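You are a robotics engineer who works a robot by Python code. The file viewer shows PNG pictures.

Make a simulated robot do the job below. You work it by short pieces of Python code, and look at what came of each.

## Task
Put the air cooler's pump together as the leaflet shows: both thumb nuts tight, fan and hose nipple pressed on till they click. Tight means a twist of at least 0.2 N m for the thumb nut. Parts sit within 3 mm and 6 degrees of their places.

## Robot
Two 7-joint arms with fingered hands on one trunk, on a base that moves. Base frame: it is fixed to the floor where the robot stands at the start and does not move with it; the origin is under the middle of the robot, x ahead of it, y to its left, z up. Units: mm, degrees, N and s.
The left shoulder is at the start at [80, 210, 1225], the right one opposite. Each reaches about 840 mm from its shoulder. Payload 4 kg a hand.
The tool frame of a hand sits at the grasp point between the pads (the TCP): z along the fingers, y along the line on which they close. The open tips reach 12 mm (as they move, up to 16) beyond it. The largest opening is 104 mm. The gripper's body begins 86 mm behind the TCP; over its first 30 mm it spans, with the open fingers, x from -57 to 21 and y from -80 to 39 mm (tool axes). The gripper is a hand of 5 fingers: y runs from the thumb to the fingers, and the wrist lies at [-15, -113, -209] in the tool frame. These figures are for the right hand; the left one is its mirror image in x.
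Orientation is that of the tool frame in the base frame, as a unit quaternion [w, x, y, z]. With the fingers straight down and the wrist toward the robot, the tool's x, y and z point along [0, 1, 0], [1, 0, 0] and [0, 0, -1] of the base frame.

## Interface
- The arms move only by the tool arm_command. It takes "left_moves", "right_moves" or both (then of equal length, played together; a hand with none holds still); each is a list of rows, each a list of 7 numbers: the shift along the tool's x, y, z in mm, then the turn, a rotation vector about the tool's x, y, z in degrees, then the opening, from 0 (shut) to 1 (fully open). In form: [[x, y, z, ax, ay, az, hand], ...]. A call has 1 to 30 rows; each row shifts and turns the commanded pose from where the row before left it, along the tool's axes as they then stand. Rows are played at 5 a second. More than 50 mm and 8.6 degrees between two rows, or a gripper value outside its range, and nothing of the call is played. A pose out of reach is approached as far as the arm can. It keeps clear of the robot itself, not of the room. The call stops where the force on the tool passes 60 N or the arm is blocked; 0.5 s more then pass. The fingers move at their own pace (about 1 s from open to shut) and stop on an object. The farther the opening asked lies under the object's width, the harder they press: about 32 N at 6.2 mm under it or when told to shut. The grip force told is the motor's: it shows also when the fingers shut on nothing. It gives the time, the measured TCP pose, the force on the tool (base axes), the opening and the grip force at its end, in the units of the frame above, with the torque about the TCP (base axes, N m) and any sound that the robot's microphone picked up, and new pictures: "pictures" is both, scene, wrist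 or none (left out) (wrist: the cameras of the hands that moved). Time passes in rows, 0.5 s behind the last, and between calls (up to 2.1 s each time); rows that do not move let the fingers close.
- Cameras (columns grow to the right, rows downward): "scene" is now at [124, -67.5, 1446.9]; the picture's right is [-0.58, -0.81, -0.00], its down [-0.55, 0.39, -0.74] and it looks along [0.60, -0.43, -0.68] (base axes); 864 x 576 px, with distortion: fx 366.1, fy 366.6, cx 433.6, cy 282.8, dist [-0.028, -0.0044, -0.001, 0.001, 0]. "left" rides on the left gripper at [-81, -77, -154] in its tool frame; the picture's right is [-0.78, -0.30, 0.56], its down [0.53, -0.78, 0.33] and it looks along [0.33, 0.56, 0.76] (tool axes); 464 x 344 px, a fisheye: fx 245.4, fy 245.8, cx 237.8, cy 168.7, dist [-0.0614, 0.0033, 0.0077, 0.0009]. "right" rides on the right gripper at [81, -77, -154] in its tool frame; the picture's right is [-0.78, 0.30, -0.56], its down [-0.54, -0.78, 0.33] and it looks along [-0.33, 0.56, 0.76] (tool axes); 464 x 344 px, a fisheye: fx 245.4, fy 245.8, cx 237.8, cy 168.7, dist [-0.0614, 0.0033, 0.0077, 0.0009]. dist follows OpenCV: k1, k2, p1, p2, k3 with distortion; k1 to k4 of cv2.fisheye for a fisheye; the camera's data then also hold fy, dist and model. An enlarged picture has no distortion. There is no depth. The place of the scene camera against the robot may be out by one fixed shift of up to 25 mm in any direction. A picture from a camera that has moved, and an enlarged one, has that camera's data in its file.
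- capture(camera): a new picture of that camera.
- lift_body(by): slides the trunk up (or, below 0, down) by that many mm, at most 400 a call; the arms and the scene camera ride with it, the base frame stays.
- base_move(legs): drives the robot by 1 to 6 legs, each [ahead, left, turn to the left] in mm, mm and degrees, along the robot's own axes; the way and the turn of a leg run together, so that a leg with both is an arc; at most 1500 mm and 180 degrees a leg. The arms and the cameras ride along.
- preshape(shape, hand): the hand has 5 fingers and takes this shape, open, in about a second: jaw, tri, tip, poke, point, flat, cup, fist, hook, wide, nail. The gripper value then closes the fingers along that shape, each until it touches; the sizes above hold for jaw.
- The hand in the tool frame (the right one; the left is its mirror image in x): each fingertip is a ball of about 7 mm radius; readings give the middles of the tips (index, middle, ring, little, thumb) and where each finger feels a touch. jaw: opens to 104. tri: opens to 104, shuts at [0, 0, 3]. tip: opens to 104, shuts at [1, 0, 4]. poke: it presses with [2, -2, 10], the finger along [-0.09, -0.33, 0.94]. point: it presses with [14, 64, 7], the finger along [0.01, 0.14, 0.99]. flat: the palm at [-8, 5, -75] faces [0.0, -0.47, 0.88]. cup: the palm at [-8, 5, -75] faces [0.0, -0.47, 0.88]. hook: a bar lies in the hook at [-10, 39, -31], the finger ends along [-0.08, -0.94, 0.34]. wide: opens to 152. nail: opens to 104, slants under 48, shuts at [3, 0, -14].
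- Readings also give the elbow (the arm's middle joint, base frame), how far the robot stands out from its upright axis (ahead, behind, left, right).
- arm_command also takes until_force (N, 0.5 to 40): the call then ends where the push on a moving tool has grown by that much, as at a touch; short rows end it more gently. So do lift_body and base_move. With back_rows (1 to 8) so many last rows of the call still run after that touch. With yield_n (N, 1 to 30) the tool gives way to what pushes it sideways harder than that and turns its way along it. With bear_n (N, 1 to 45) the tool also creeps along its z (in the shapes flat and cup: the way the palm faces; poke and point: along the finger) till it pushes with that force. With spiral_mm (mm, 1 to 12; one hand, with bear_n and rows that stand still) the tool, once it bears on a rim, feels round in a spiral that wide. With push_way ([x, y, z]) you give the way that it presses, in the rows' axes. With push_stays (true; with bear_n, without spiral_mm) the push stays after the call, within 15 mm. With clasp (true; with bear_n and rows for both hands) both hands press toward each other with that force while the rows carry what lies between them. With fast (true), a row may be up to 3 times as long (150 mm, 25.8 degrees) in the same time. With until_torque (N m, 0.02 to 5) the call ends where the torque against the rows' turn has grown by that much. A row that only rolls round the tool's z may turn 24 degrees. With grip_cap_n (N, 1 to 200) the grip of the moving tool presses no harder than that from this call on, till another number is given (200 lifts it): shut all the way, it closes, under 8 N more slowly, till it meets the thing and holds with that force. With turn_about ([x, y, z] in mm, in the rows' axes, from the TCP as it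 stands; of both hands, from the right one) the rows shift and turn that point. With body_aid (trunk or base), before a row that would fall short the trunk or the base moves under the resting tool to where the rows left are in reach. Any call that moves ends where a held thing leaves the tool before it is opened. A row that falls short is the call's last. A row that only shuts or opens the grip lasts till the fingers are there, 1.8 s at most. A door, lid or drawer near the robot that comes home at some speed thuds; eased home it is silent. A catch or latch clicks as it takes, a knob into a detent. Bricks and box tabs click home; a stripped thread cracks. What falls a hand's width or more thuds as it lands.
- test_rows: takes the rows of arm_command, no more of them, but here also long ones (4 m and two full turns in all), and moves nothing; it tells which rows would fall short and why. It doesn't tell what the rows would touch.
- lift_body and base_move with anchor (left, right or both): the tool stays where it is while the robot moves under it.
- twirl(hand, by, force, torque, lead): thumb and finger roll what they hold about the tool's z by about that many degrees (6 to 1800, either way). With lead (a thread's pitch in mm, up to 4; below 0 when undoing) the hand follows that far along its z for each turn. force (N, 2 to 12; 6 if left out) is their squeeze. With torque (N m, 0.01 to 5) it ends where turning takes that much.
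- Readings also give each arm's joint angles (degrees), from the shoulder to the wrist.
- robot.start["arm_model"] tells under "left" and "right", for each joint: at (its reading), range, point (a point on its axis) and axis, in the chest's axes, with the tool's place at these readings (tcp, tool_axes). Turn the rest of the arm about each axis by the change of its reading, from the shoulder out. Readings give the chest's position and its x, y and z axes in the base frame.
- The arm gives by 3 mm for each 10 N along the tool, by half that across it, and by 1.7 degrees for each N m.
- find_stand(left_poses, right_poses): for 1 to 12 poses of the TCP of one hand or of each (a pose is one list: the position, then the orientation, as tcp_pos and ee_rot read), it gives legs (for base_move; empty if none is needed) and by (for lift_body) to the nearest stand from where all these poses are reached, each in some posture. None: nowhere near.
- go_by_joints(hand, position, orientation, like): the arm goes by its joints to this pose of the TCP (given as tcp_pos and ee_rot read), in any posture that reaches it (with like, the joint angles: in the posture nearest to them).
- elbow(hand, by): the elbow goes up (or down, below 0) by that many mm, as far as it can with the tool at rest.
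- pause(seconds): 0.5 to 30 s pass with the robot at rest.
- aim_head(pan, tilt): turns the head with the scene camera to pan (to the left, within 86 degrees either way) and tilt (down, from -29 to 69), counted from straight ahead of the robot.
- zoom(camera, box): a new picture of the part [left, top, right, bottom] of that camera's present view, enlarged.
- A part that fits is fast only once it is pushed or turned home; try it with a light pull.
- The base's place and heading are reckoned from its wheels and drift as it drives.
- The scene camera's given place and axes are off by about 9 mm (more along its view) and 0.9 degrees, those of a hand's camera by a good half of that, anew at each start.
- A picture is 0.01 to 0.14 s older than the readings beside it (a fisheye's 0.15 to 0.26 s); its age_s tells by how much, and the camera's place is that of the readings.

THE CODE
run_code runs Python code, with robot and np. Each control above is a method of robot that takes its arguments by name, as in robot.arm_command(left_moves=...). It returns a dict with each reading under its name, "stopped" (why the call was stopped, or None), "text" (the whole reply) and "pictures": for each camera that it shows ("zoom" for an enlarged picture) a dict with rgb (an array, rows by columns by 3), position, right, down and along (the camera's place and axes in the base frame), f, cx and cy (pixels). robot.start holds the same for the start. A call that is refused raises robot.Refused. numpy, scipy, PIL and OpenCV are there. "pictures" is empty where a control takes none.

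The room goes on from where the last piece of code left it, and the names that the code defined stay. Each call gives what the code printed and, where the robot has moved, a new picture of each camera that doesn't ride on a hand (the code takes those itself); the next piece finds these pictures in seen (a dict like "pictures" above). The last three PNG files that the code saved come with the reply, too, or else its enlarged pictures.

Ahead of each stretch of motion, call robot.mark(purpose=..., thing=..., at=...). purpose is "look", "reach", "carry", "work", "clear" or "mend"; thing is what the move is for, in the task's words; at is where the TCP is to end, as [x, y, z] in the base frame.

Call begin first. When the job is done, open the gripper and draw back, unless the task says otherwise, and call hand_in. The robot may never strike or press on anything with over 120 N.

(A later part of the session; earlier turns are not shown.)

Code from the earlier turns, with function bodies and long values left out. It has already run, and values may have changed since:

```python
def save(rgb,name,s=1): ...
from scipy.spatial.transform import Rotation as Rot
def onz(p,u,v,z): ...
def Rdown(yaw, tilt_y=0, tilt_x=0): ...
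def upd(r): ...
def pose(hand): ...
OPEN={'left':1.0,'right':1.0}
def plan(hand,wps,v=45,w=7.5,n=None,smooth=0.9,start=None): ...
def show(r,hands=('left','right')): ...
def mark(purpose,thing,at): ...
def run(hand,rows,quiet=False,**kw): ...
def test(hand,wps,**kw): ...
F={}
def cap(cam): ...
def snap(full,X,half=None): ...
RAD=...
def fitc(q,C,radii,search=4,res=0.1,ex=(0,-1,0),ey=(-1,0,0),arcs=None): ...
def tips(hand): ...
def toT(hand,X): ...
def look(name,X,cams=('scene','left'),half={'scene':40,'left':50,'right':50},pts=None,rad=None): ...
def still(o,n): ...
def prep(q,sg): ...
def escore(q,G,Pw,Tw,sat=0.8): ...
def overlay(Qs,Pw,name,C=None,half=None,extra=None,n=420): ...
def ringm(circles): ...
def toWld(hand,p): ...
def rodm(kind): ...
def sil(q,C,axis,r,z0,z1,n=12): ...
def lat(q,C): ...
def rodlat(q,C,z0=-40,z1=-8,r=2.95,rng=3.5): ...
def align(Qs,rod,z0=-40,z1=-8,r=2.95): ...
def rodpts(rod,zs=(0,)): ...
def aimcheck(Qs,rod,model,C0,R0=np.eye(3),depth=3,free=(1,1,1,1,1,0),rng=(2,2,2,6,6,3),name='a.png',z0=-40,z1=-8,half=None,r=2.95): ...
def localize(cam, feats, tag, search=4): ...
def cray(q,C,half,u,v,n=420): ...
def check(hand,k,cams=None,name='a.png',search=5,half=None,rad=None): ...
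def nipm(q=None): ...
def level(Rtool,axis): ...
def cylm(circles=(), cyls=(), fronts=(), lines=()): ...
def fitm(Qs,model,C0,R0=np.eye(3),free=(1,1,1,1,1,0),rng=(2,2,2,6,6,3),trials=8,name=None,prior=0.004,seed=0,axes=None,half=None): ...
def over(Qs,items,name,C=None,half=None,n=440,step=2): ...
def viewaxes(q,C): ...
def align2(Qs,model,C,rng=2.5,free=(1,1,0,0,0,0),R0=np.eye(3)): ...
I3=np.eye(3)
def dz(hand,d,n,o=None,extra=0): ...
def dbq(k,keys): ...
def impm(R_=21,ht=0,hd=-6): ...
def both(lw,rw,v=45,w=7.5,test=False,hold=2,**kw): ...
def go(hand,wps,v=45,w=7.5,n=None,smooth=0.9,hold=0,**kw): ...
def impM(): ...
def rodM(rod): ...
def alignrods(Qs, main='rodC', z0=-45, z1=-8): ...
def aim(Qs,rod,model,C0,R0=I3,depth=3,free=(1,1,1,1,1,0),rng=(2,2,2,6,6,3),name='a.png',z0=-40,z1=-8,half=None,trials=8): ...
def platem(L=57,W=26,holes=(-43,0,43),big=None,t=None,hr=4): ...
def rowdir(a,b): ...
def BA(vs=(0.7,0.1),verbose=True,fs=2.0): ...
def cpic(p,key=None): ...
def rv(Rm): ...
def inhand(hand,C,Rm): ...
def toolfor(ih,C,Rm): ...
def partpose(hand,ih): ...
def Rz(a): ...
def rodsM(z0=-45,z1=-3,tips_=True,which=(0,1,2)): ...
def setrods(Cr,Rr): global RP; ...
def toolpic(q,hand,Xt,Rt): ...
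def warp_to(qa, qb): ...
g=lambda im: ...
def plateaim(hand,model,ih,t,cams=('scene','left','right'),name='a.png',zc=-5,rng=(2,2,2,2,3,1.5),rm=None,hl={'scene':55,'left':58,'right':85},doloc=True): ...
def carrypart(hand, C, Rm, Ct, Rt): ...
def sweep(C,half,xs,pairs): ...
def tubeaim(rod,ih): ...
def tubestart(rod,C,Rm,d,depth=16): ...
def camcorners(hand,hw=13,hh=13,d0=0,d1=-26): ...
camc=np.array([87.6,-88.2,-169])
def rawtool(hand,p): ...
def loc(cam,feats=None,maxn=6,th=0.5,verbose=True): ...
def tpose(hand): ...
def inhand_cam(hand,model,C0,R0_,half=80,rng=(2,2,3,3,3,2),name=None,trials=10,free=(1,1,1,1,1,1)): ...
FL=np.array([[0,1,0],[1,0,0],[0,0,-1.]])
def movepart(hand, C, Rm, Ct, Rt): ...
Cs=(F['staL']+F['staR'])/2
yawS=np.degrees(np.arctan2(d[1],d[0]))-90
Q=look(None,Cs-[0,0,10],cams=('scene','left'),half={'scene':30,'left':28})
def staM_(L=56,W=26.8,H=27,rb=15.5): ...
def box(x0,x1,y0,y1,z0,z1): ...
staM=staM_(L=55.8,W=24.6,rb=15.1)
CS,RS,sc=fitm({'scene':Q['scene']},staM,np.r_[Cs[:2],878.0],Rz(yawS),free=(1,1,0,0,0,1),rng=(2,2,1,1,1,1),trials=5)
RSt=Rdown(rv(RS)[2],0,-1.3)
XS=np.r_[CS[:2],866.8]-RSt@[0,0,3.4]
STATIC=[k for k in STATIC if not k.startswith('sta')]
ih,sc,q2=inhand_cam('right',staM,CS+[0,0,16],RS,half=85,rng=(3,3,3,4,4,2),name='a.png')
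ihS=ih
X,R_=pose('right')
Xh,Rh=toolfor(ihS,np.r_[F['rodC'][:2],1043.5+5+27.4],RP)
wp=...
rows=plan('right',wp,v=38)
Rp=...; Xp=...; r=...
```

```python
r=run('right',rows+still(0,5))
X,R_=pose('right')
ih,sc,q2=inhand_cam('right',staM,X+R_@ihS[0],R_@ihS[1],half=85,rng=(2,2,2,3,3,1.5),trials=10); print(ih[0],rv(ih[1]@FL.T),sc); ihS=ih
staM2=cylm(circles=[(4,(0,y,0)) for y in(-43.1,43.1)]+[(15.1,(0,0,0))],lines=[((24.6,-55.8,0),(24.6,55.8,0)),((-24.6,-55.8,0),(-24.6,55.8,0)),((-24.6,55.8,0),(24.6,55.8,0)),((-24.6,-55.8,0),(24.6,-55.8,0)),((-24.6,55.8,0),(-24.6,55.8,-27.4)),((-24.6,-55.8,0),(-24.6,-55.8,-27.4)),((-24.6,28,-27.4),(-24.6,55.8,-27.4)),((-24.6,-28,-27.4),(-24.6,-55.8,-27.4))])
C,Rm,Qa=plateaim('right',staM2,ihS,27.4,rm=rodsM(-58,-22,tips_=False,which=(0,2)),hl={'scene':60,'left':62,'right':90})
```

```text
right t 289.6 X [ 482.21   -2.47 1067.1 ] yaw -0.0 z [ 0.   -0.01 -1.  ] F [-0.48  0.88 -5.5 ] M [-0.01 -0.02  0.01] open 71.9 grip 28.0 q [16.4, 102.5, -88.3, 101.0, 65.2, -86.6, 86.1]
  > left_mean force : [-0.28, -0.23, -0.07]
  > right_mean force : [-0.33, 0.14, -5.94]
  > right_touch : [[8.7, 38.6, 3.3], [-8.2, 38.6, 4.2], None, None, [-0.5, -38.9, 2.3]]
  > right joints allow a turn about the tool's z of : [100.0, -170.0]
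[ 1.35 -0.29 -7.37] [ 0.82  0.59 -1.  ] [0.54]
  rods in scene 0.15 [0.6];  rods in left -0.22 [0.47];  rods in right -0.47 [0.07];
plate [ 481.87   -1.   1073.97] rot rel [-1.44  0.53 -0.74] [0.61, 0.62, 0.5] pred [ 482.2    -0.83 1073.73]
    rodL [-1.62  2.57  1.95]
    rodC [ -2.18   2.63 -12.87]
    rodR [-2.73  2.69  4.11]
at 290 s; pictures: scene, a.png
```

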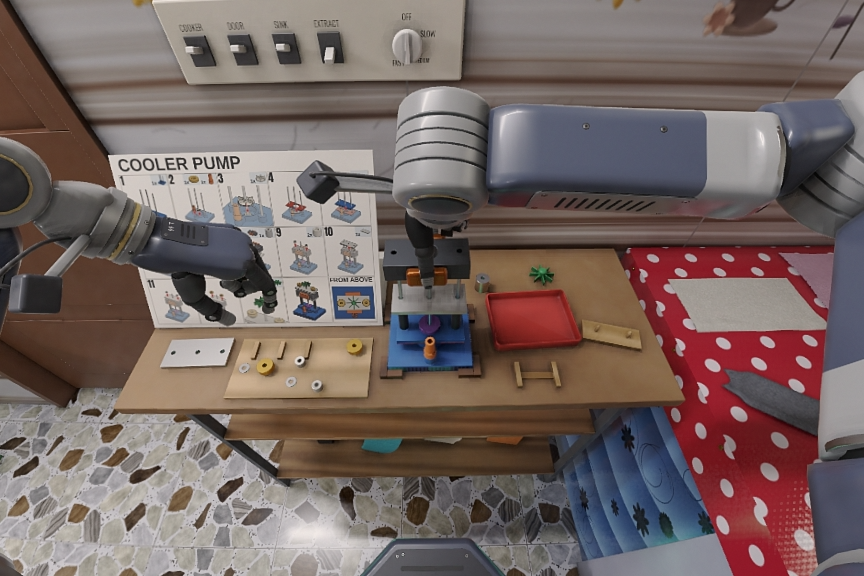

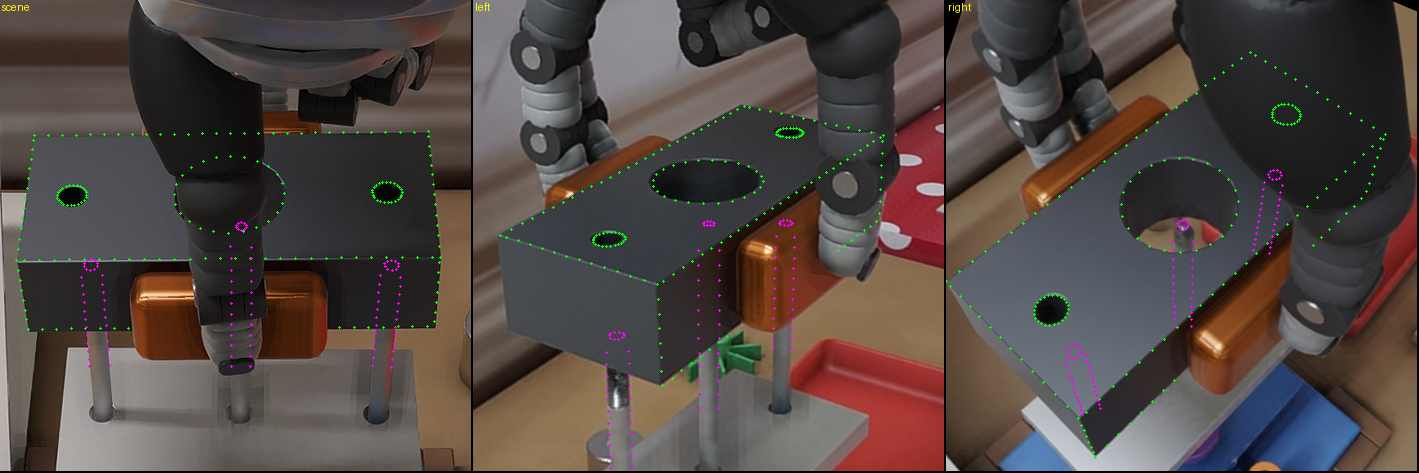

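```python
X1,R1=movepart('right',C,Rm,np.r_[F['rodC'][:2],1043.5+3+27.4],RP)
rows=plan('right',[(X1,R1,0)],n=2)+still(0,2)
rows+=plan('right',[(X1-[0,0,17],R1,0)],n=4,start=(X1,R1))+still(0,1)
r=run('right',rows,until_force=4)
C,Rm,Qa=plateaim('right',staM2,ihS,27.4,rm=rodsM(-64,-36,tips_=False,which=(0,2)),hl={'scene':60,'left':62,'right':90})
```

```text
right t 291.6 X [ 484.73   -6.61 1050.7 ] yaw 0.8 z [ 0.02  0.01 -1.  ] F [-0.58  0.08 -5.9 ] M [-0.02  0.02 -0.01] open 71.9 grip 27.6 q [18.2, 99.9, -89.9, 102.9, 61.6, -83.9, 86.8]
  > right_touch : [[9.4, 38.4, 3.4], [-9.3, 38.7, 3.9], None, None, [0.3, -39.0, 2.5]]
  > right joints allow a turn about the tool's z of : [120.0, -210.0]
  rods in scene 0.13 [0.5];  rods in left -0.18 [0.37];  rods in right -0.73 [0.13];
plate [ 483.77   -4.82 1057.25] rot rel [-0.4  -0.74  0.04] [0.51, 0.62, 0.5] pred [ 483.89   -4.44 1057.83]
    rodL [  0.32  -0.74 -14.  ]
    rodC [  0.34  -0.69 -29.59]
    rodR [  0.37  -0.64 -13.39]
at 292 s; pictures: scene, a.png
```

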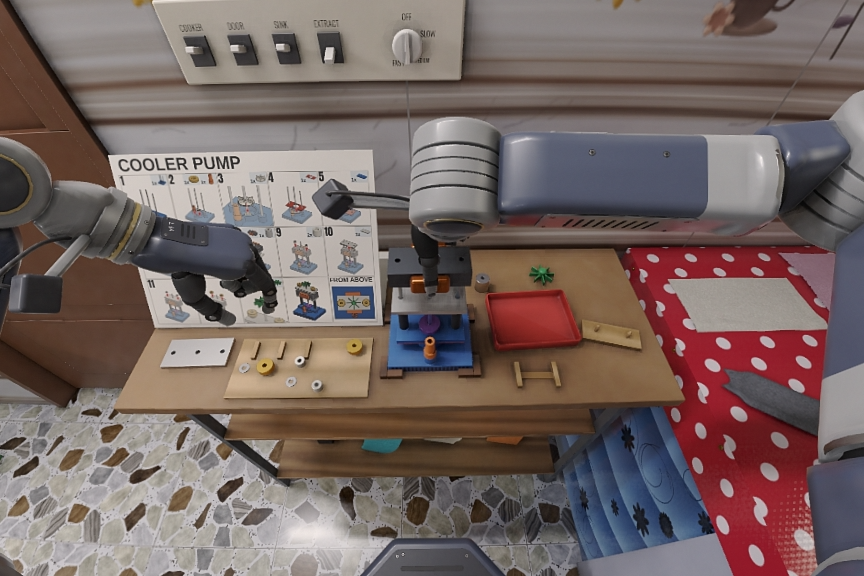

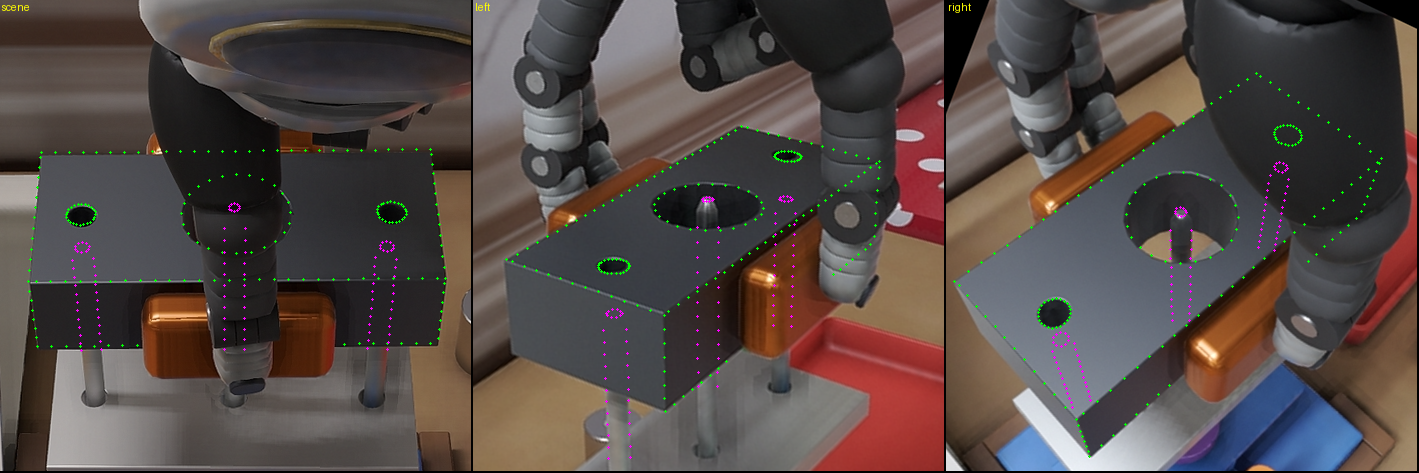

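```python
X1,R1=movepart('right',C,Rm,np.r_[F['rodC'][:2],C[2]-4],RP)
rows=plan('right',[(X1,R1,0)],n=1)+plan('right',[(X1-[0,0,37.5],R1,0)],n=6,start=(X1,R1))+still(0,1)
r=run('right',rows,until_force=5)
Q=look('a.png',[484,-4.3,1025],cams=('scene','left','right'),half={'scene':55,'left':55,'right':90})
```

```text
right t 293.9 X [ 484.38   -7.08 1006.7 ] yaw 1.0 z [ 0.01  0.02 -1.  ] F [ 0.2  0.3 -5.8] M [-0.03  0.03  0.01] open 70.8 grip 27.7 q [18.1, 95.7, -95.0, 103.1, 56.6, -80.4, 89.6]
  > right_touch : [[8.3, 39.6, 4.0], [-9.3, 39.5, 4.2], None, None, [-0.5, -38.9, 2.8]]
  > right joints allow a turn about the tool's z of : [120.0, -210.0]
at 294 s; pictures: scene, a.png
```

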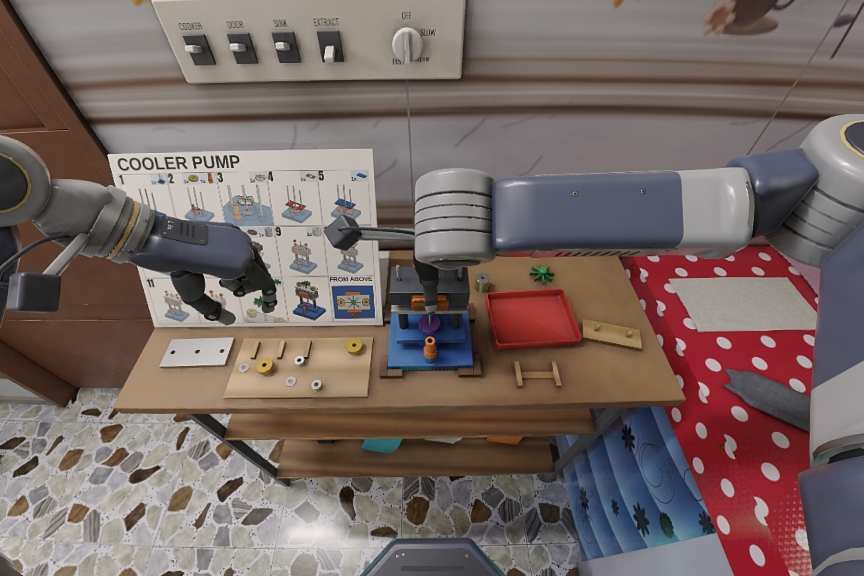

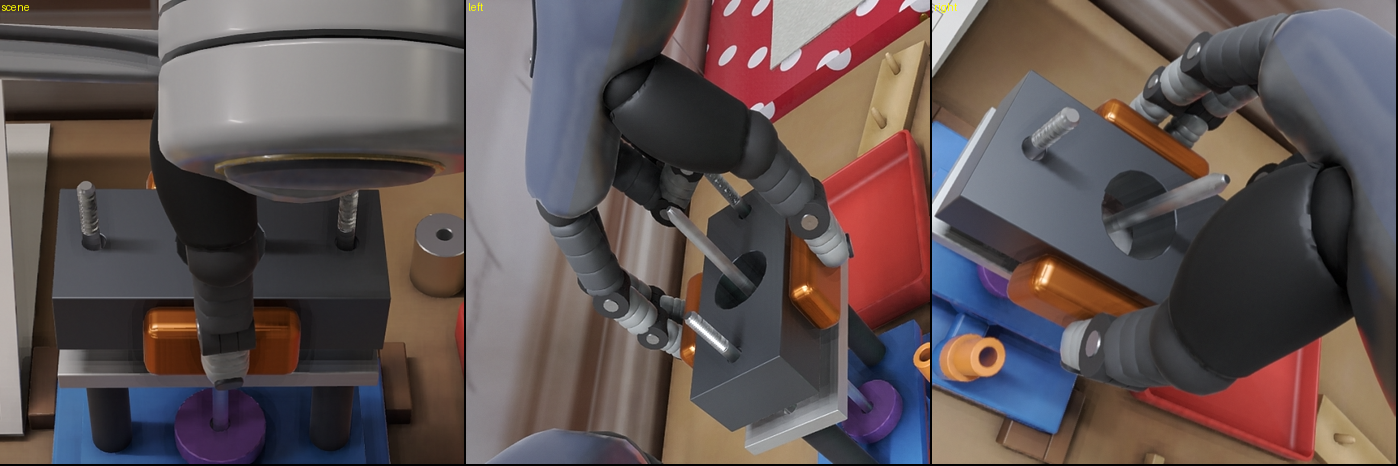

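```python
X,R_=pose('right'); mark('clear','stator',X+[0,0,75])
r=run('right',[[0,0,0,0,0,0,0.88]],grip_cap_n=200)
Q=look(None,[484,-4.3,1000],cams=('scene','left'),half={'scene':55,'left':55,'right':90})
C,Rm,sc=fitm(Q,staM2,np.array([483.8,-4.3,1002.6]),RP,free=(1,1,1,1,1,1),rng=(1.5,1.5,2,1.5,1.5,1),name='a.png',half=70,trials=10); print(C,rv(Rm@RP.T),sc)
f=cap('scene'); z=snap(f,[590,-130,865],32); qq=cpic(z); save(z['rgb'],'b.png')
```

```text
right t 295.4 X [ 484.07   -7.11 1006.7 ] yaw 1.0 z [ 0.01  0.02 -1.  ] F [0.29 0.34 0.1 ] M [-0.01  0.01 -0.03] open 92.4 grip 0.0 q [18.0, 95.6, -95.0, 103.0, 56.5, -80.4, 89.6]
  > left_mean force : [0.12, 0.01, -0.04]
  > right_mean force : [0.02, -0.01, -1.86]
  > right joints allow a turn about the tool's z of : [120.0, -210.0]
[ 484.16   -4.81 1002.38] [-0.08 -0.4   0.45] [0.57, 0.48]
at 295 s; pictures: scene, a.png, b.png
```

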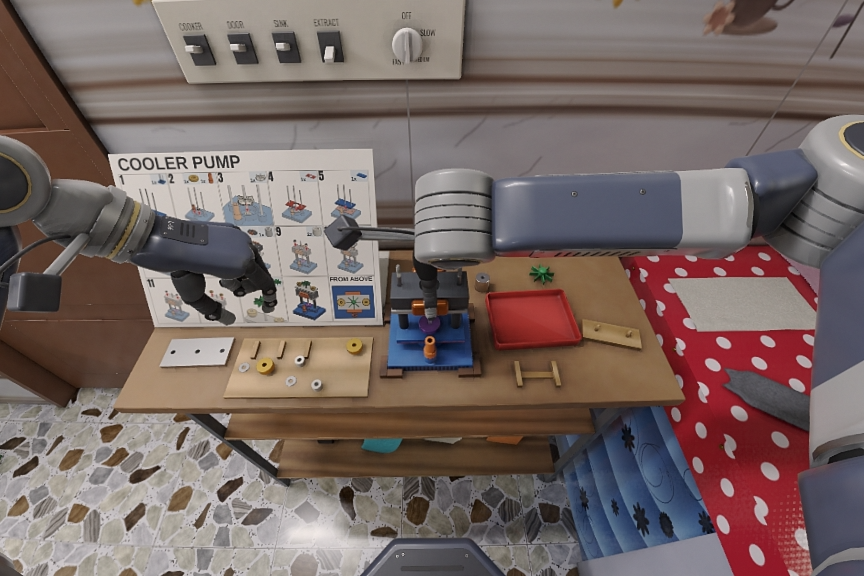

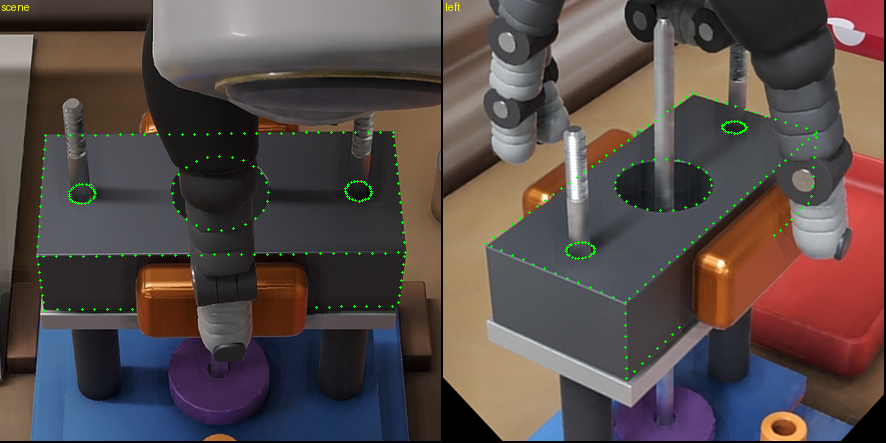

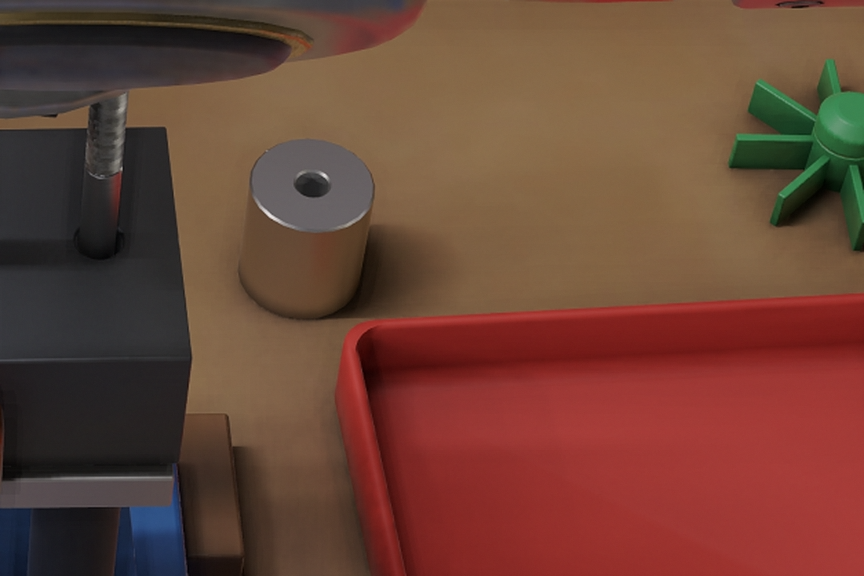

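```python
ST1=(C.copy(),Rm.copy())
for zt in(864,870): print(zt,onz(qq,365,325,zt),onz(qq,860,300,zt))
Xr,sc,_=fitc(qq,F['rotor'],RAD['rotor'],3); print(Xr,sc)
RR=Rdown(50,0,-1.3); XR=np.r_[Xr[:2],879.8-7.5]-RR@[0,1.0,3.4]; print(XR)
X,R_=pose('right')
wp=[(X+[0,0,62],R_,0.8),(X+[30,-35,78],Rdown(12),0.7),(np.r_[585,-100,1030],Rdown(36),0.55),(XR+[0,0,80],RR,0.48),(XR+[0,0,28],RR,0.48)]
rows=plan('right',wp)
Xp,Rp=X.copy(),R_.copy()
for r in rows:
    Xp=Xp+Rp@r[:3]; Rp=Rp@Rot.from_rotvec(np.radians(r[3:6])).as_matrix(); print(Xp,'thumb',Xp+Rp@[0,-50,8],'cam',Xp+Rp@camc)
test('right',wp+[(XR,RR,0.48)])
```

```text
864 [ 579.45 -117.44  864.  ] [ 585.91 -224.7   864.  ]
870 [ 574.6  -116.24  870.  ] [ 580.98 -222.31  870.  ]
[ 605.34 -106.84  879.77] 0.5658339645129699
[ 604.65 -107.66  875.68]
[ 484.14   -7.2  1027.87] thumb [ 434.21   -7.88 1019.51] cam [ 393.27   75.19 1198.07]
[ 488.15  -11.87 1063.71] thumb [ 438.22  -12.83 1055.35] cam [ 396.86   70.12 1233.87]
[ 504.22  -30.38 1078.44] thumb [ 454.77  -37.58 1070.3 ] cam [ 403.93   42.24 1247.79]
[ 524.25  -50.16 1075.88] thumb [ 476.05  -63.45 1067.88] cam [ 415.93   10.84 1244.88]
[ 545.16  -67.48 1060.72] thumb [ 498.97  -86.64 1052.72] cam [ 430.13  -20.35 1229.72]
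[ 566.08  -84.54 1044.43] thumb [ 522.62 -109.25 1036.43] cam [ 446.11  -51.98 1213.43]
[ 584.42  -98.49 1023.14] thumb [ 544.35 -128.38 1015.08] cam [ 461.2   -81.14 1192.05]
[ 595.85 -104.22  988.61] thumb [ 559.82 -138.74  979.98] cam [ 470.1  -103.56 1156.54]
[ 603.31 -107.14  949.85] thumb [ 571.3  -145.29  940.71] cam [ 477.06 -121.32 1116.8 ]
[ 604.59 -107.64  918.55] thumb [ 572.58 -145.79  909.42] cam [ 478.34 -121.82 1085.51]
[ 604.65 -107.66  903.68] thumb [ 572.64 -145.82  894.54] cam [ 478.4  -121.84 1070.63]
12 every row is in reach
right fingertips at the last pose, as now bent (base frame): [[750.0, -531.0, 874.0], [758.0, -547.0, 874.0], [711.0, -589.0, 933.0], [715.0, -601.0, 939.0], [658.0, -588.0, 873.0]]
at 295 s; pictures: scene
```

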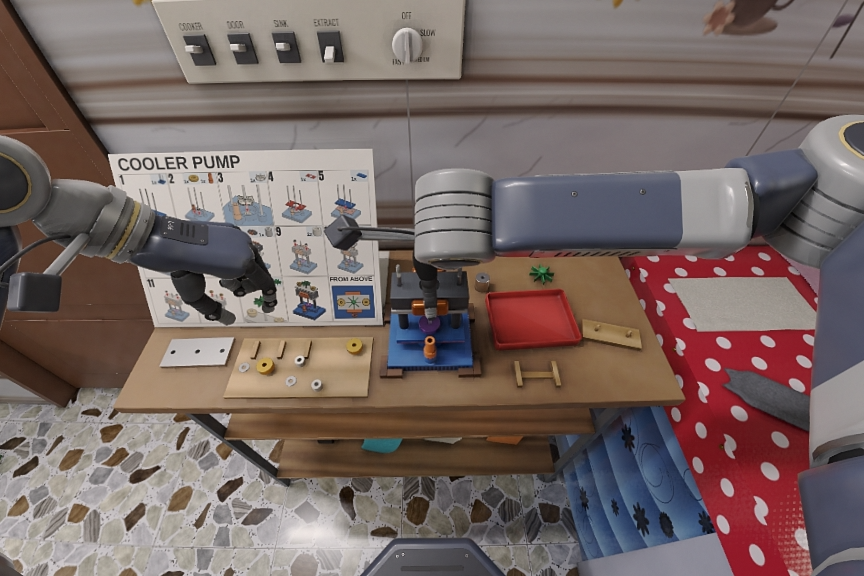

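```python
RR=Rdown(65,0,-1.3); XR=np.r_[Xr[:2],879.8-7.5]-RR@[0,1.0,3.4]
X,R_=pose('right')
wp=[(X+[0,0,64],R_,0.8),(X+[30,-35,80],Rdown(14),0.7),(np.r_[585,-100,1035],Rdown(42),0.55),(XR+[0,0,80],RR,0.42),(XR+[0,0,24],RR,0.42)]
mark('reach','rotor',XR)
go('right',wp,hold=3); print(tips('right'))
STATIC=[k for k in STATIC if k!='rotor']
rotM=cylm(circles=[(3.8,0),(12.8,0)],cyls=[(13,-27,-2)],fronts=[(13,-29)])
ih,sc,q2=inhand_cam('right',rotM,Xr,I3,half=55,rng=(3,3,1.5,1,1,1),free=(1,1,1,0,0,0),name='a.png'); print(ih[0],sc, toT('right',Xr))
```

```text
right t 298.6 X [ 604.97 -106.14  899.  ] yaw 64.7 z [ 0.01  0.02 -1.  ] F [-0.3  0.2  0. ] M [0. 0. 0.] open 42.0 grip 0.0 q [31.4, 70.4, -82.5, 60.6, 95.3, -56.9, -44.7]
  > left_mean force : [-0.34, -0.14, -0.01]
  > right_mean force : [0.07, 0.17, -0.03]
  > right joints allow a turn about the tool's z of : [170.0, -50.0]
[[  8.5  28.7   3.2]
 [ -8.9  29.1   4.5]
 [-25.7  -7.  -54.5]
 [-36.4  -7.9 -61.8]
 [  0.4 -28.9   2.7]]
[ 0.43 -2.46 16.35] [0.59] [-0.7  -0.91 19.21]
at 299 s; pictures: scene, a.png
```

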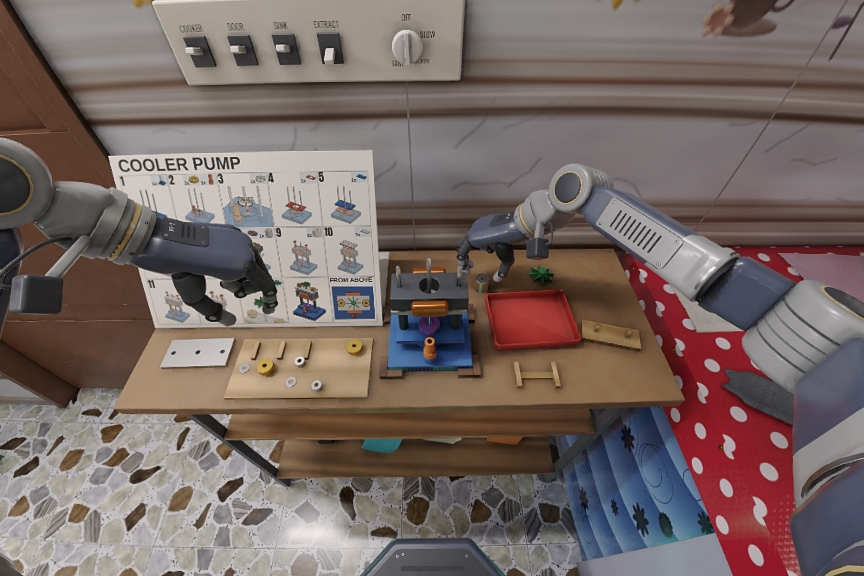

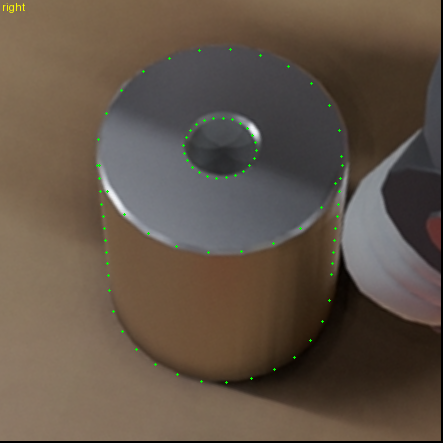

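```python
X,R_=pose('right')
go('right',[(X+R_@[-0.8,-1.9,23.0],R_,0.42)],v=12)
r=run('right',still(0,2),grip_cap_n=16); print(tips('right'))
assert r['right_gripper_force']>8 and 15<r['right_opening']<32
mark('carry','rotor',F['rodC']+[0,0,-42])
r=run('right',dz('right',4,1)+dz('right',14,2)+still(0,2)); print(tips('right'))
rotM=cylm(circles=[(3.9,0),(13.0,0)],cyls=[(13.3,-27,-2)],fronts=[(13.3,-29)])
Q=look(None,Xr+[0,0,5],cams=('scene','right'),half={'scene':25,'right':55})
C,Rm,sc=fitm(Q,rotM,Xr+[0,0,17],I3,rng=(2,2,3,5,5,1),name='a.png'); print(C,Rm[:,2],sc,toT('right',C))
```

```text
right t 299.8 X [ 605.46 -109.08  878.7 ] yaw 64.7 z [ 0.01  0.02 -1.  ] F [-0.04 -0.67 -0.6 ] M [0.   0.02 0.01] open 42.0 grip 0.1 q [31.0, 68.3, -83.4, 58.4, 95.5, -55.1, -47.4]
  > right joints allow a turn about the tool's z of : [170.0, -50.0]
right t 301.3 X [ 605.28 -109.16  878.8 ] yaw 64.7 z [ 0.01  0.02 -1.  ] F [ 0.41  0.06 -0.6 ] M [ 0.02 -0.02  0.02] open 18.6 grip 16.1 q [31.0, 68.3, -83.4, 58.4, 95.5, -55.2, -47.3]
  > left_mean force : [-0.06, -0.12, -0.15]
  > right_mean force : [-0.01, 0.06, 0.02]
  > right_touch : [[6.9, 12.6, 3.9], [-5.4, 13.2, 4.6], None, None, [-0.1, -11.5, 2.6]]
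  > right joints allow a turn about the tool's z of : [170.0, -50.0]
[[  9.5  16.6   4.7]
 [ -9.6  16.7   3.8]
 [-24.3  -6.9 -58.3]
 [-35.6  -7.6 -64.4]
 [  0.1 -16.3   3. ]]
right t 302.5 X [ 605.25 -109.61  895.5 ] yaw 64.7 z [ 0.01  0.02 -1.  ] F [-0.33 -0.25 -1.1 ] M [ 0.03 -0.02 -0.03] open 18.2 grip 15.9 q [31.6, 69.9, -82.6, 60.0, 95.3, -56.8, -45.6]
  > left_mean force : [-0.09, 0.51, 0.39]
  > right_mean force : [-0.04, 0.02, -0.77]
  > right_touch : [[7.5, 12.1, 4.2], [-5.3, 12.7, 3.7], None, None, [0.1, -11.5, 3.3]]
  > right joints allow a turn about the tool's z of : [170.0, -50.0]
[[  9.3  15.9   3.6]
 [ -8.8  16.4   3.5]
 [-24.8  -4.  -65.4]
 [-37.1  -6.  -70. ]
 [  0.1 -16.3   3. ]]
[ 607.38 -107.27  897.95] [-0.    0.03  1.  ] [0.41, 0.37] [-0.92  3.08 -2.38]
at 303 s; pictures: scene, a.png
```

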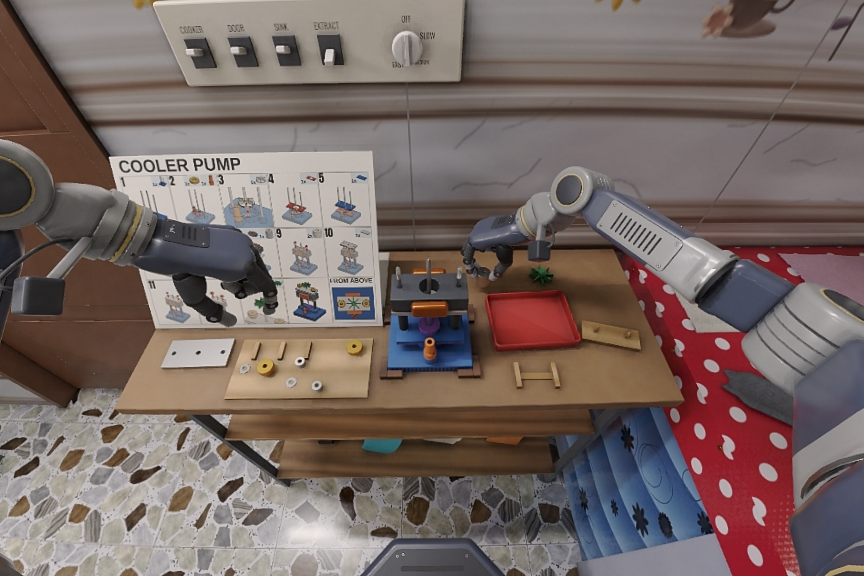

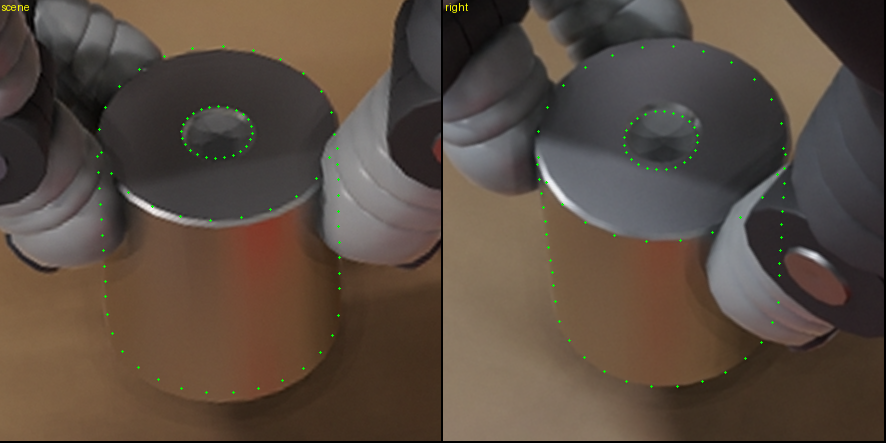

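```python
ihR=(np.array([0.4,1.3,-1.8]),None)
X,R_=pose('right')
Rh=Rdown(25,0,-1.3); Xh=F['rodC']+[0,0,6+29.2]-Rh@ihR[0]; print(Xh)
wp=[(X+[-5,3,120],Rdown(55,0,-1.3),0),(np.r_[560,-68,1100],Rdown(38,0,-1.3),0),(np.r_[Xh[:2]+[5,-4],1106],Rh,0),(Xh,Rh,0)]
go('right',wp,v=40,hold=5)
loc('left',maxn=5); loc('right',maxn=5)
C0=toWld('right',ihR[0])
Q=look(None,C0-[0,0,32],cams=('scene','left','right'),half={'scene':34,'left':38,'right':65})
rotM=cylm(circles=[(3.9,0),(12.6,0)],cyls=[(13.0,-27,-12)],fronts=[(12.9,-29)])
C,Rm,d,d2=aim(Q,'rodC',rotM,C0,depth=29.2,rng=(2.5,2.5,2.5,4,4,1),z0=-42,z1=-14,half=42)
```

```text
[ 482.81   -5.21 1092.82]
right t 305.6 X [ 482.26   -5.92 1092.1 ] yaw 25.3 z [ 0.02  0.01 -1.  ] F [-0.33  0.51 -1.3 ] M [ 0.02 -0.01  0.02] open 18.2 grip 15.9 q [27.2, 103.8, -84.2, 103.4, 73.1, -69.4, 57.4]
  > left_mean force : [-0.13, 0.07, -0.25]
  > right_mean force : [-0.27, 0.13, -1.36]
  > right_touch : [[6.2, 12.8, 4.2], [-6.6, 12.8, 4.3], None, None, [-0.3, -11.9, 2.5]]
  > right joints allow a turn about the tool's z of : [110.0, -140.0]
loc left ['nutL', 'spB', 'wB', 'spA', 'wA'] [ 1.29 -0.48  0.5  -0.01 -0.05 -0.05] res 0.3
loc right ['nutR', 'spB', 'spA', 'wB', 'nutL'] [ 0.12  0.98 -0.63  0.02 -0.    0.04] res 0.4
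  rod in scene 0.15 0.7;  rod in left -0.15 0.74;  rod in right 0.4 0.53;
   scene shift [-0.1   0.07] lat -0.83 [0.42];   left shift [-0.02 -0.01] lat 0.61 [0.47];   right shift [ 0.31 -0.11] lat 0.04 [0.48];
mouth - tip [-1.27  0.71  6.22] by laterals [-1.28  0.62] axis [0.04 0.01 1.  ] [0.4, 0.46, 0.46]
at 306 s; pictures: scene, a.png
```

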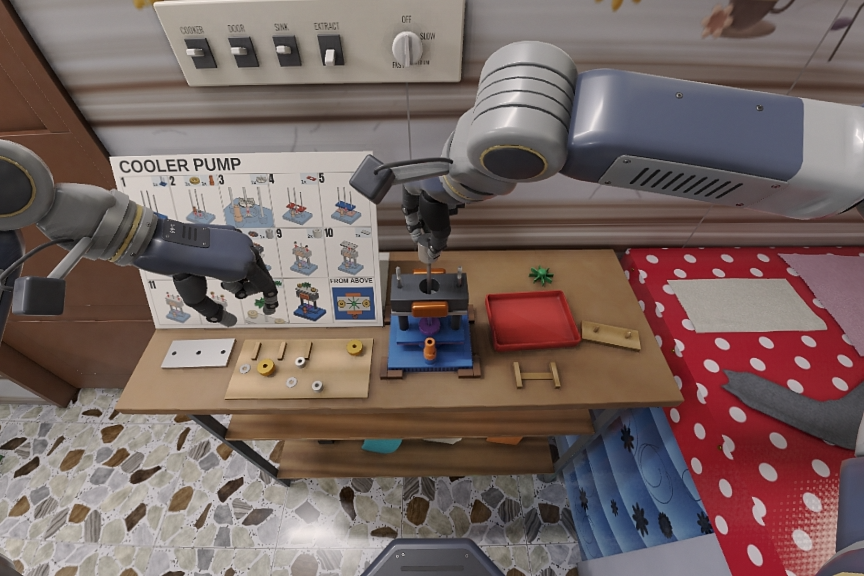

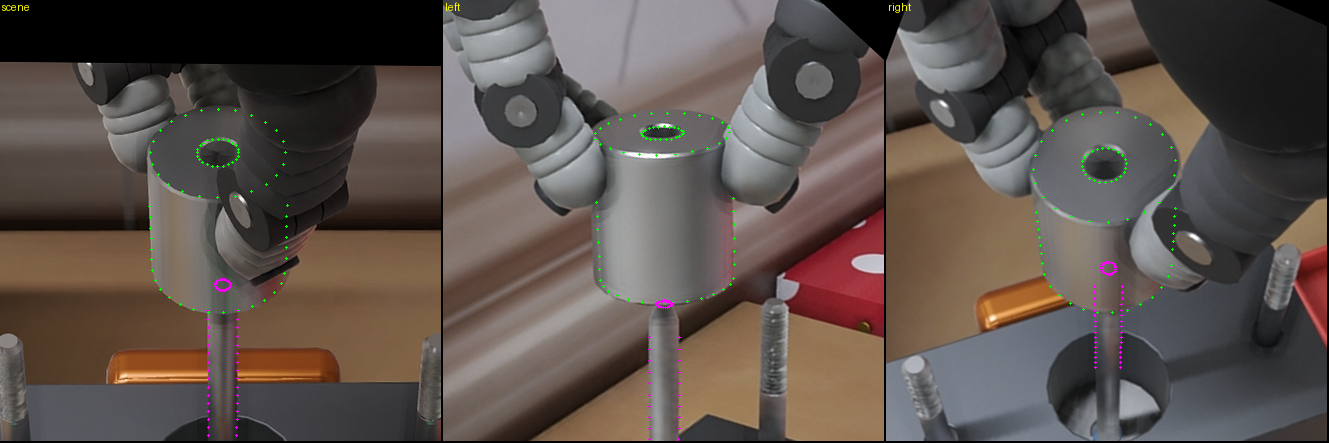

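```python
for rr_ in(13.3,13.6):
    rotM=cylm(circles=[(3.9,0),(rr_-0.6,0)],cyls=[(rr_,-27,-12)],fronts=[(rr_-0.2,-29.2)])
    C,Rm,d,d2=aim(Q,'rodC',rotM,C0,depth=29.2,rng=(2.5,2.5,2.5,4,4,1),z0=-42,z1=-14,half=42)
```

```text
rod in scene 0.15 0.7;  rod in left -0.15 0.74;  rod in right 0.4 0.53;
   scene shift [0.12 0.37] lat -0.66 [0.42];   left shift [-0.02 -0.01] lat -0.15 [0.48];   right shift [0.04 0.02] lat -0.57 [0.49];
mouth - tip [-0.39  0.78  6.13] by laterals [-0.28  0.68] axis [ 0.01 -0.01  1.  ] [0.36, 0.48, 0.49]
  rod in scene 0.15 0.7;  rod in left -0.15 0.74;  rod in right 0.4 0.53;
   scene shift [0.   0.04] lat -0.30 [0.46];   left shift [-0.08 -0.43] lat -0.24 [0.53];   right shift [ 0.04 -0.23] lat -0.24 [0.52];
mouth - tip [-0.02  0.3   5.98] by laterals [0.09 0.27] axis [0. 0. 1.] [0.46, 0.48, 0.51]
at 306 s; pictures: a.png
```

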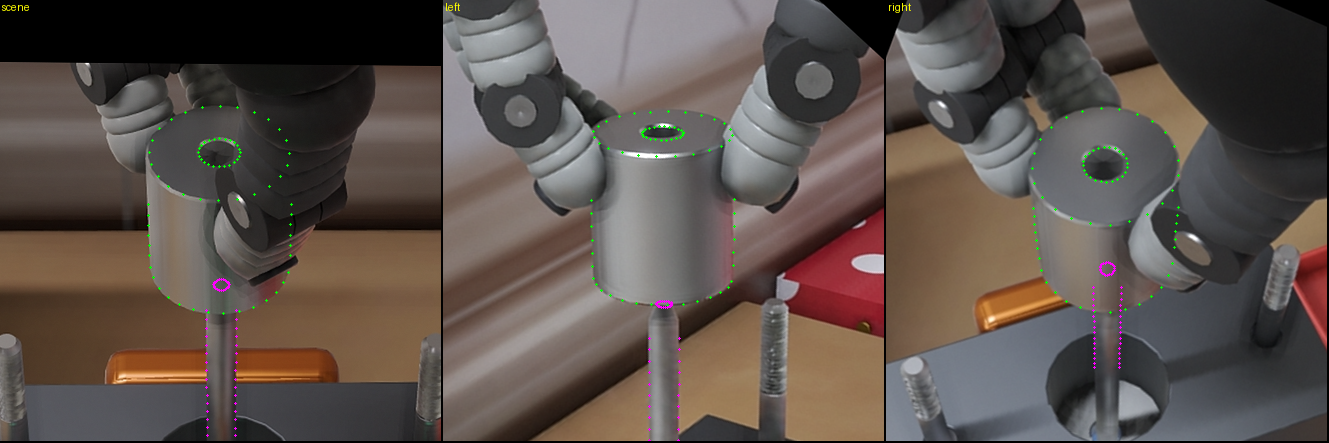

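```python
r=run('right',dz('right',[0.1,-0.4,-4],1)+dz('right',[0.1,-0.1,-12],3)+dz('right',-57.5,8)+still(0,1),until_force=4)
Q=look('a.png',[484,-4.3,1010],cams=('scene','left','right'),half={'scene':35,'left':40,'right':70})
```

```text
right t 309.1 X [ 482.78   -6.89 1020.  ] yaw 25.3 z [ 0.02  0.01 -1.  ] F [-0.28  1.18 -0.9 ] M [-0.01  0.01 -0.02] open 17.9 grip 15.3 q [26.7, 96.2, -93.1, 105.3, 61.7, -64.1, 62.3]
  > right_touch : [[6.7, 12.1, 4.7], [-6.0, 13.1, 3.8], None, None, [-0.1, -12.0, 3.3]]
  > right joints allow a turn about the tool's z of : [140.0, -190.0]
at 309 s; pictures: scene, a.png
```

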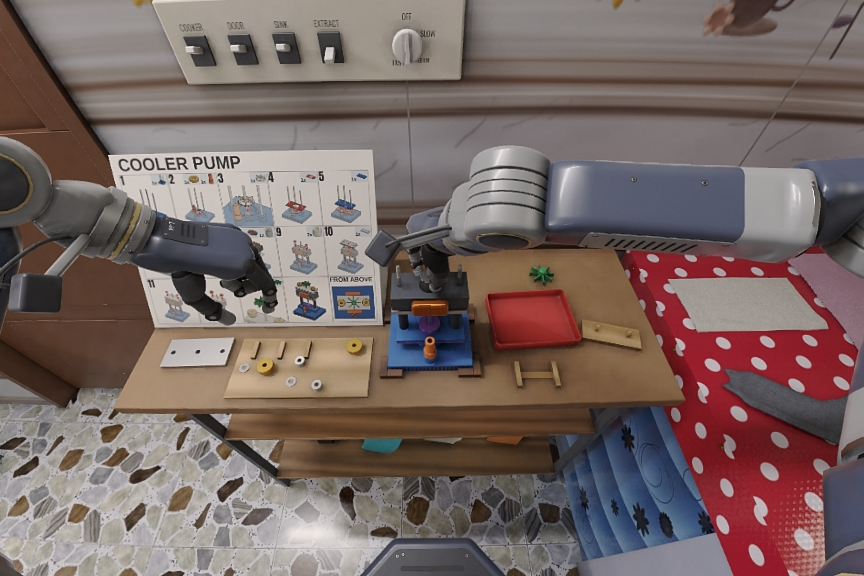

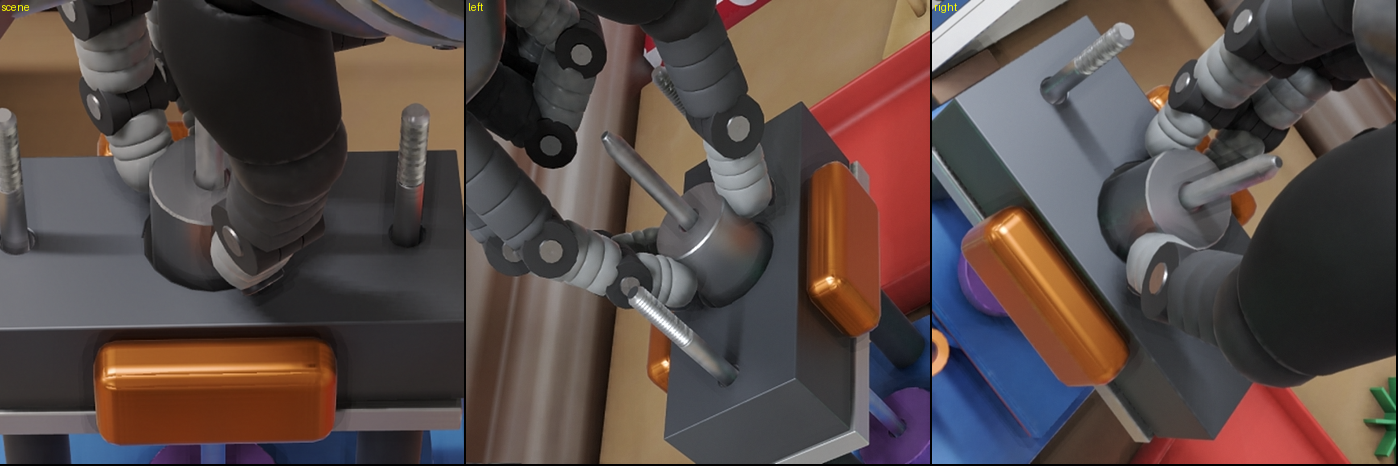

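```python
X,R_=pose('right'); XPK=np.array([405,-222,1055.]); RPK=Rdown(66)
mark('clear','rotor',XPK)
r=run('right',[[0,0,0,0,0,0,0.36]],grip_cap_n=200)
Q=look(None,[484,-4.3,1004],cams=('scene','left'),half={'scene':30,'left':35})
topM=cylm(circles=[(3.9,0),(13.0,0)])
C,Rm,sc=fitm(Q,topM,np.array([483.8,-4.3,1004.5]),I3,free=(1,1,1,0,0,0),rng=(1.5,1.5,3,1,1,1),name='a.png',half=30); print(C,sc)
rw=[(X+[0,0,58],R_,0.36),(X+[-15,-60,70],Rdown(36),0.36),(XPK,RPK,0.36)]
RL=Rdown(-25); XL=np.r_[F['spB'][:2],886]-RL@[-1.5,-0.6,0]
lw=[(XL+[2,8,60],RL,0.8),(XL,RL,1.0)]
both(lw,rw,test=True)
```

```text
right t 310.6 X [ 483.2    -6.61 1020.2 ] yaw 25.3 z [ 0.02  0.01 -1.  ] F [-0.41 -0.06 -0.5 ] M [ 0.03  0.   -0.01] open 36.4 grip 0.1 q [26.6, 96.2, -93.1, 105.2, 61.6, -64.2, 62.3]
  > left_mean force : [0.14, -0.11, 0.15]
  > right_mean force : [0.01, 0.15, -0.42]
  > right joints allow a turn about the tool's z of : [140.0, -190.0]
[ 484.5    -3.75 1004.25] [0.46, 0.38]
9 every row is in reach
left fingertips at the last pose, as now bent (base frame): [[639.0, -238.0, 883.0], [628.0, -212.0, 934.0], [638.0, -199.0, 942.0], [645.0, -191.0, 949.0], [608.0, -204.0, 884.0]]
right fingertips at the last pose, as now bent (base frame): [[491.0, -566.0, 1051.0], [501.0, -579.0, 1051.0], [489.0, -614.0, 1112.0], [496.0, -622.0, 1117.0], [458.0, -608.0, 1052.0]]
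at 311 s; pictures: scene, a.png
```

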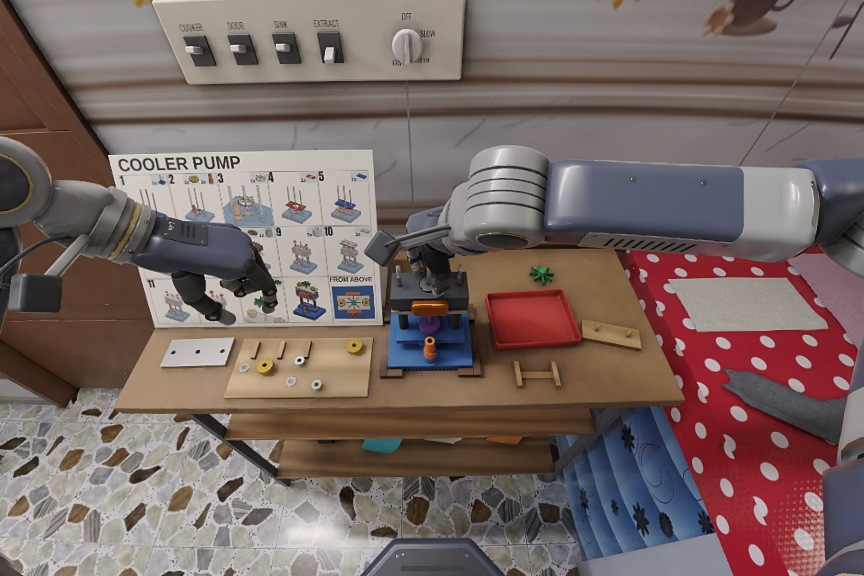

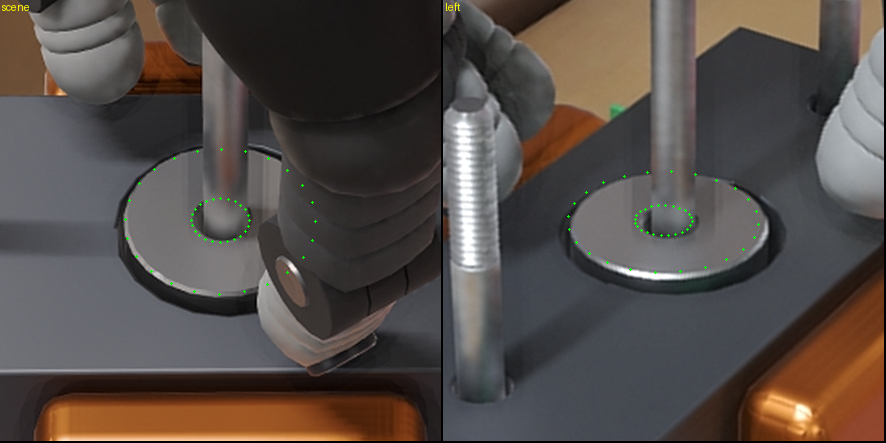

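```python
mark('reach','white spacer',XL-[0,0,35])
both(lw,rw,hold=1,grip_cap_n=200)
r=upd(robot.preshape(shape='nail',hand='left')); OPEN['left']=1.0; show(r,['left']); print(tips('left'))
STATIC=[k for k in STATIC if k!='spB']
spM=cylm(circles=[(3.8,0),(7.7,0)],cyls=[(8.0,-9.5,-1.5)],fronts=[(8.0,-10.4)])
loc('left',maxn=4)
Q=look(None,F['spB'],cams=('scene','left'),half={'scene':18,'left':35})
C,Rm,sc=fitm(Q,spM,F['spB'],I3,free=(1,1,1,0,0,0),rng=(3,3,1,1,1,1),name='a.png',half=22); print(C,sc)
Xt,Rt=tpose('left'); print('in tool',Rt.T@(C-Xt),toT('left',C))
```

```text
left t 313.8 X [394.98 175.39 886.7 ] yaw -25.1 z [-0. -0. -1.] F [ 0.48  1.18 -0.7 ] M [0.03 0.01 0.02] open 99.9 grip 0.1 q [93.5, 27.9, -100.2, 122.7, 32.8, -76.9, -3.5]
right t 313.8 X [ 403.58 -219.55 1053.8 ] yaw 66.0 z [-0. -0. -1.] F [ 0.96  0.3  -0.7 ] M [ 0.04 -0.01  0.01] open 36.3 grip 0.3 q [74.2, 83.2, -75.3, 109.8, 107.2, -74.2, -31.4]
  > left joints allow a turn about the tool's z of : [210.0, -130.0]
  > right joints allow a turn about the tool's z of : [70.0, -120.0]
left t 314.7 X [394.98 175.39 886.7 ] yaw -25.1 z [-0. -0. -1.] F [ 0.3 -0.2 -0.7] M [-0.02  0.    0.04] open 99.9 grip 0.2 q [93.5, 27.9, -100.2, 122.7, 32.8, -76.9, -3.5]
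[[ -0.6  54.3   3.4]
 [  8.9  -2.9 -47.2]
 [ 25.6  -6.4 -54.3]
 [ 35.6  -8.3 -62.2]
 [  0.3 -58.8   2.1]]
loc left ['nutR', 'wA', 'plAr', 'plAl'] [ 1.2   1.59  1.77 -0.03 -0.03 -0.06] res 0.6
[393.04 175.49 867.1 ] [0.66, 0.69]
in tool [-2.16 -1.26 19.98] [-0.68 -1.82 19.6 ]
at 315 s; pictures: scene, a.png
```

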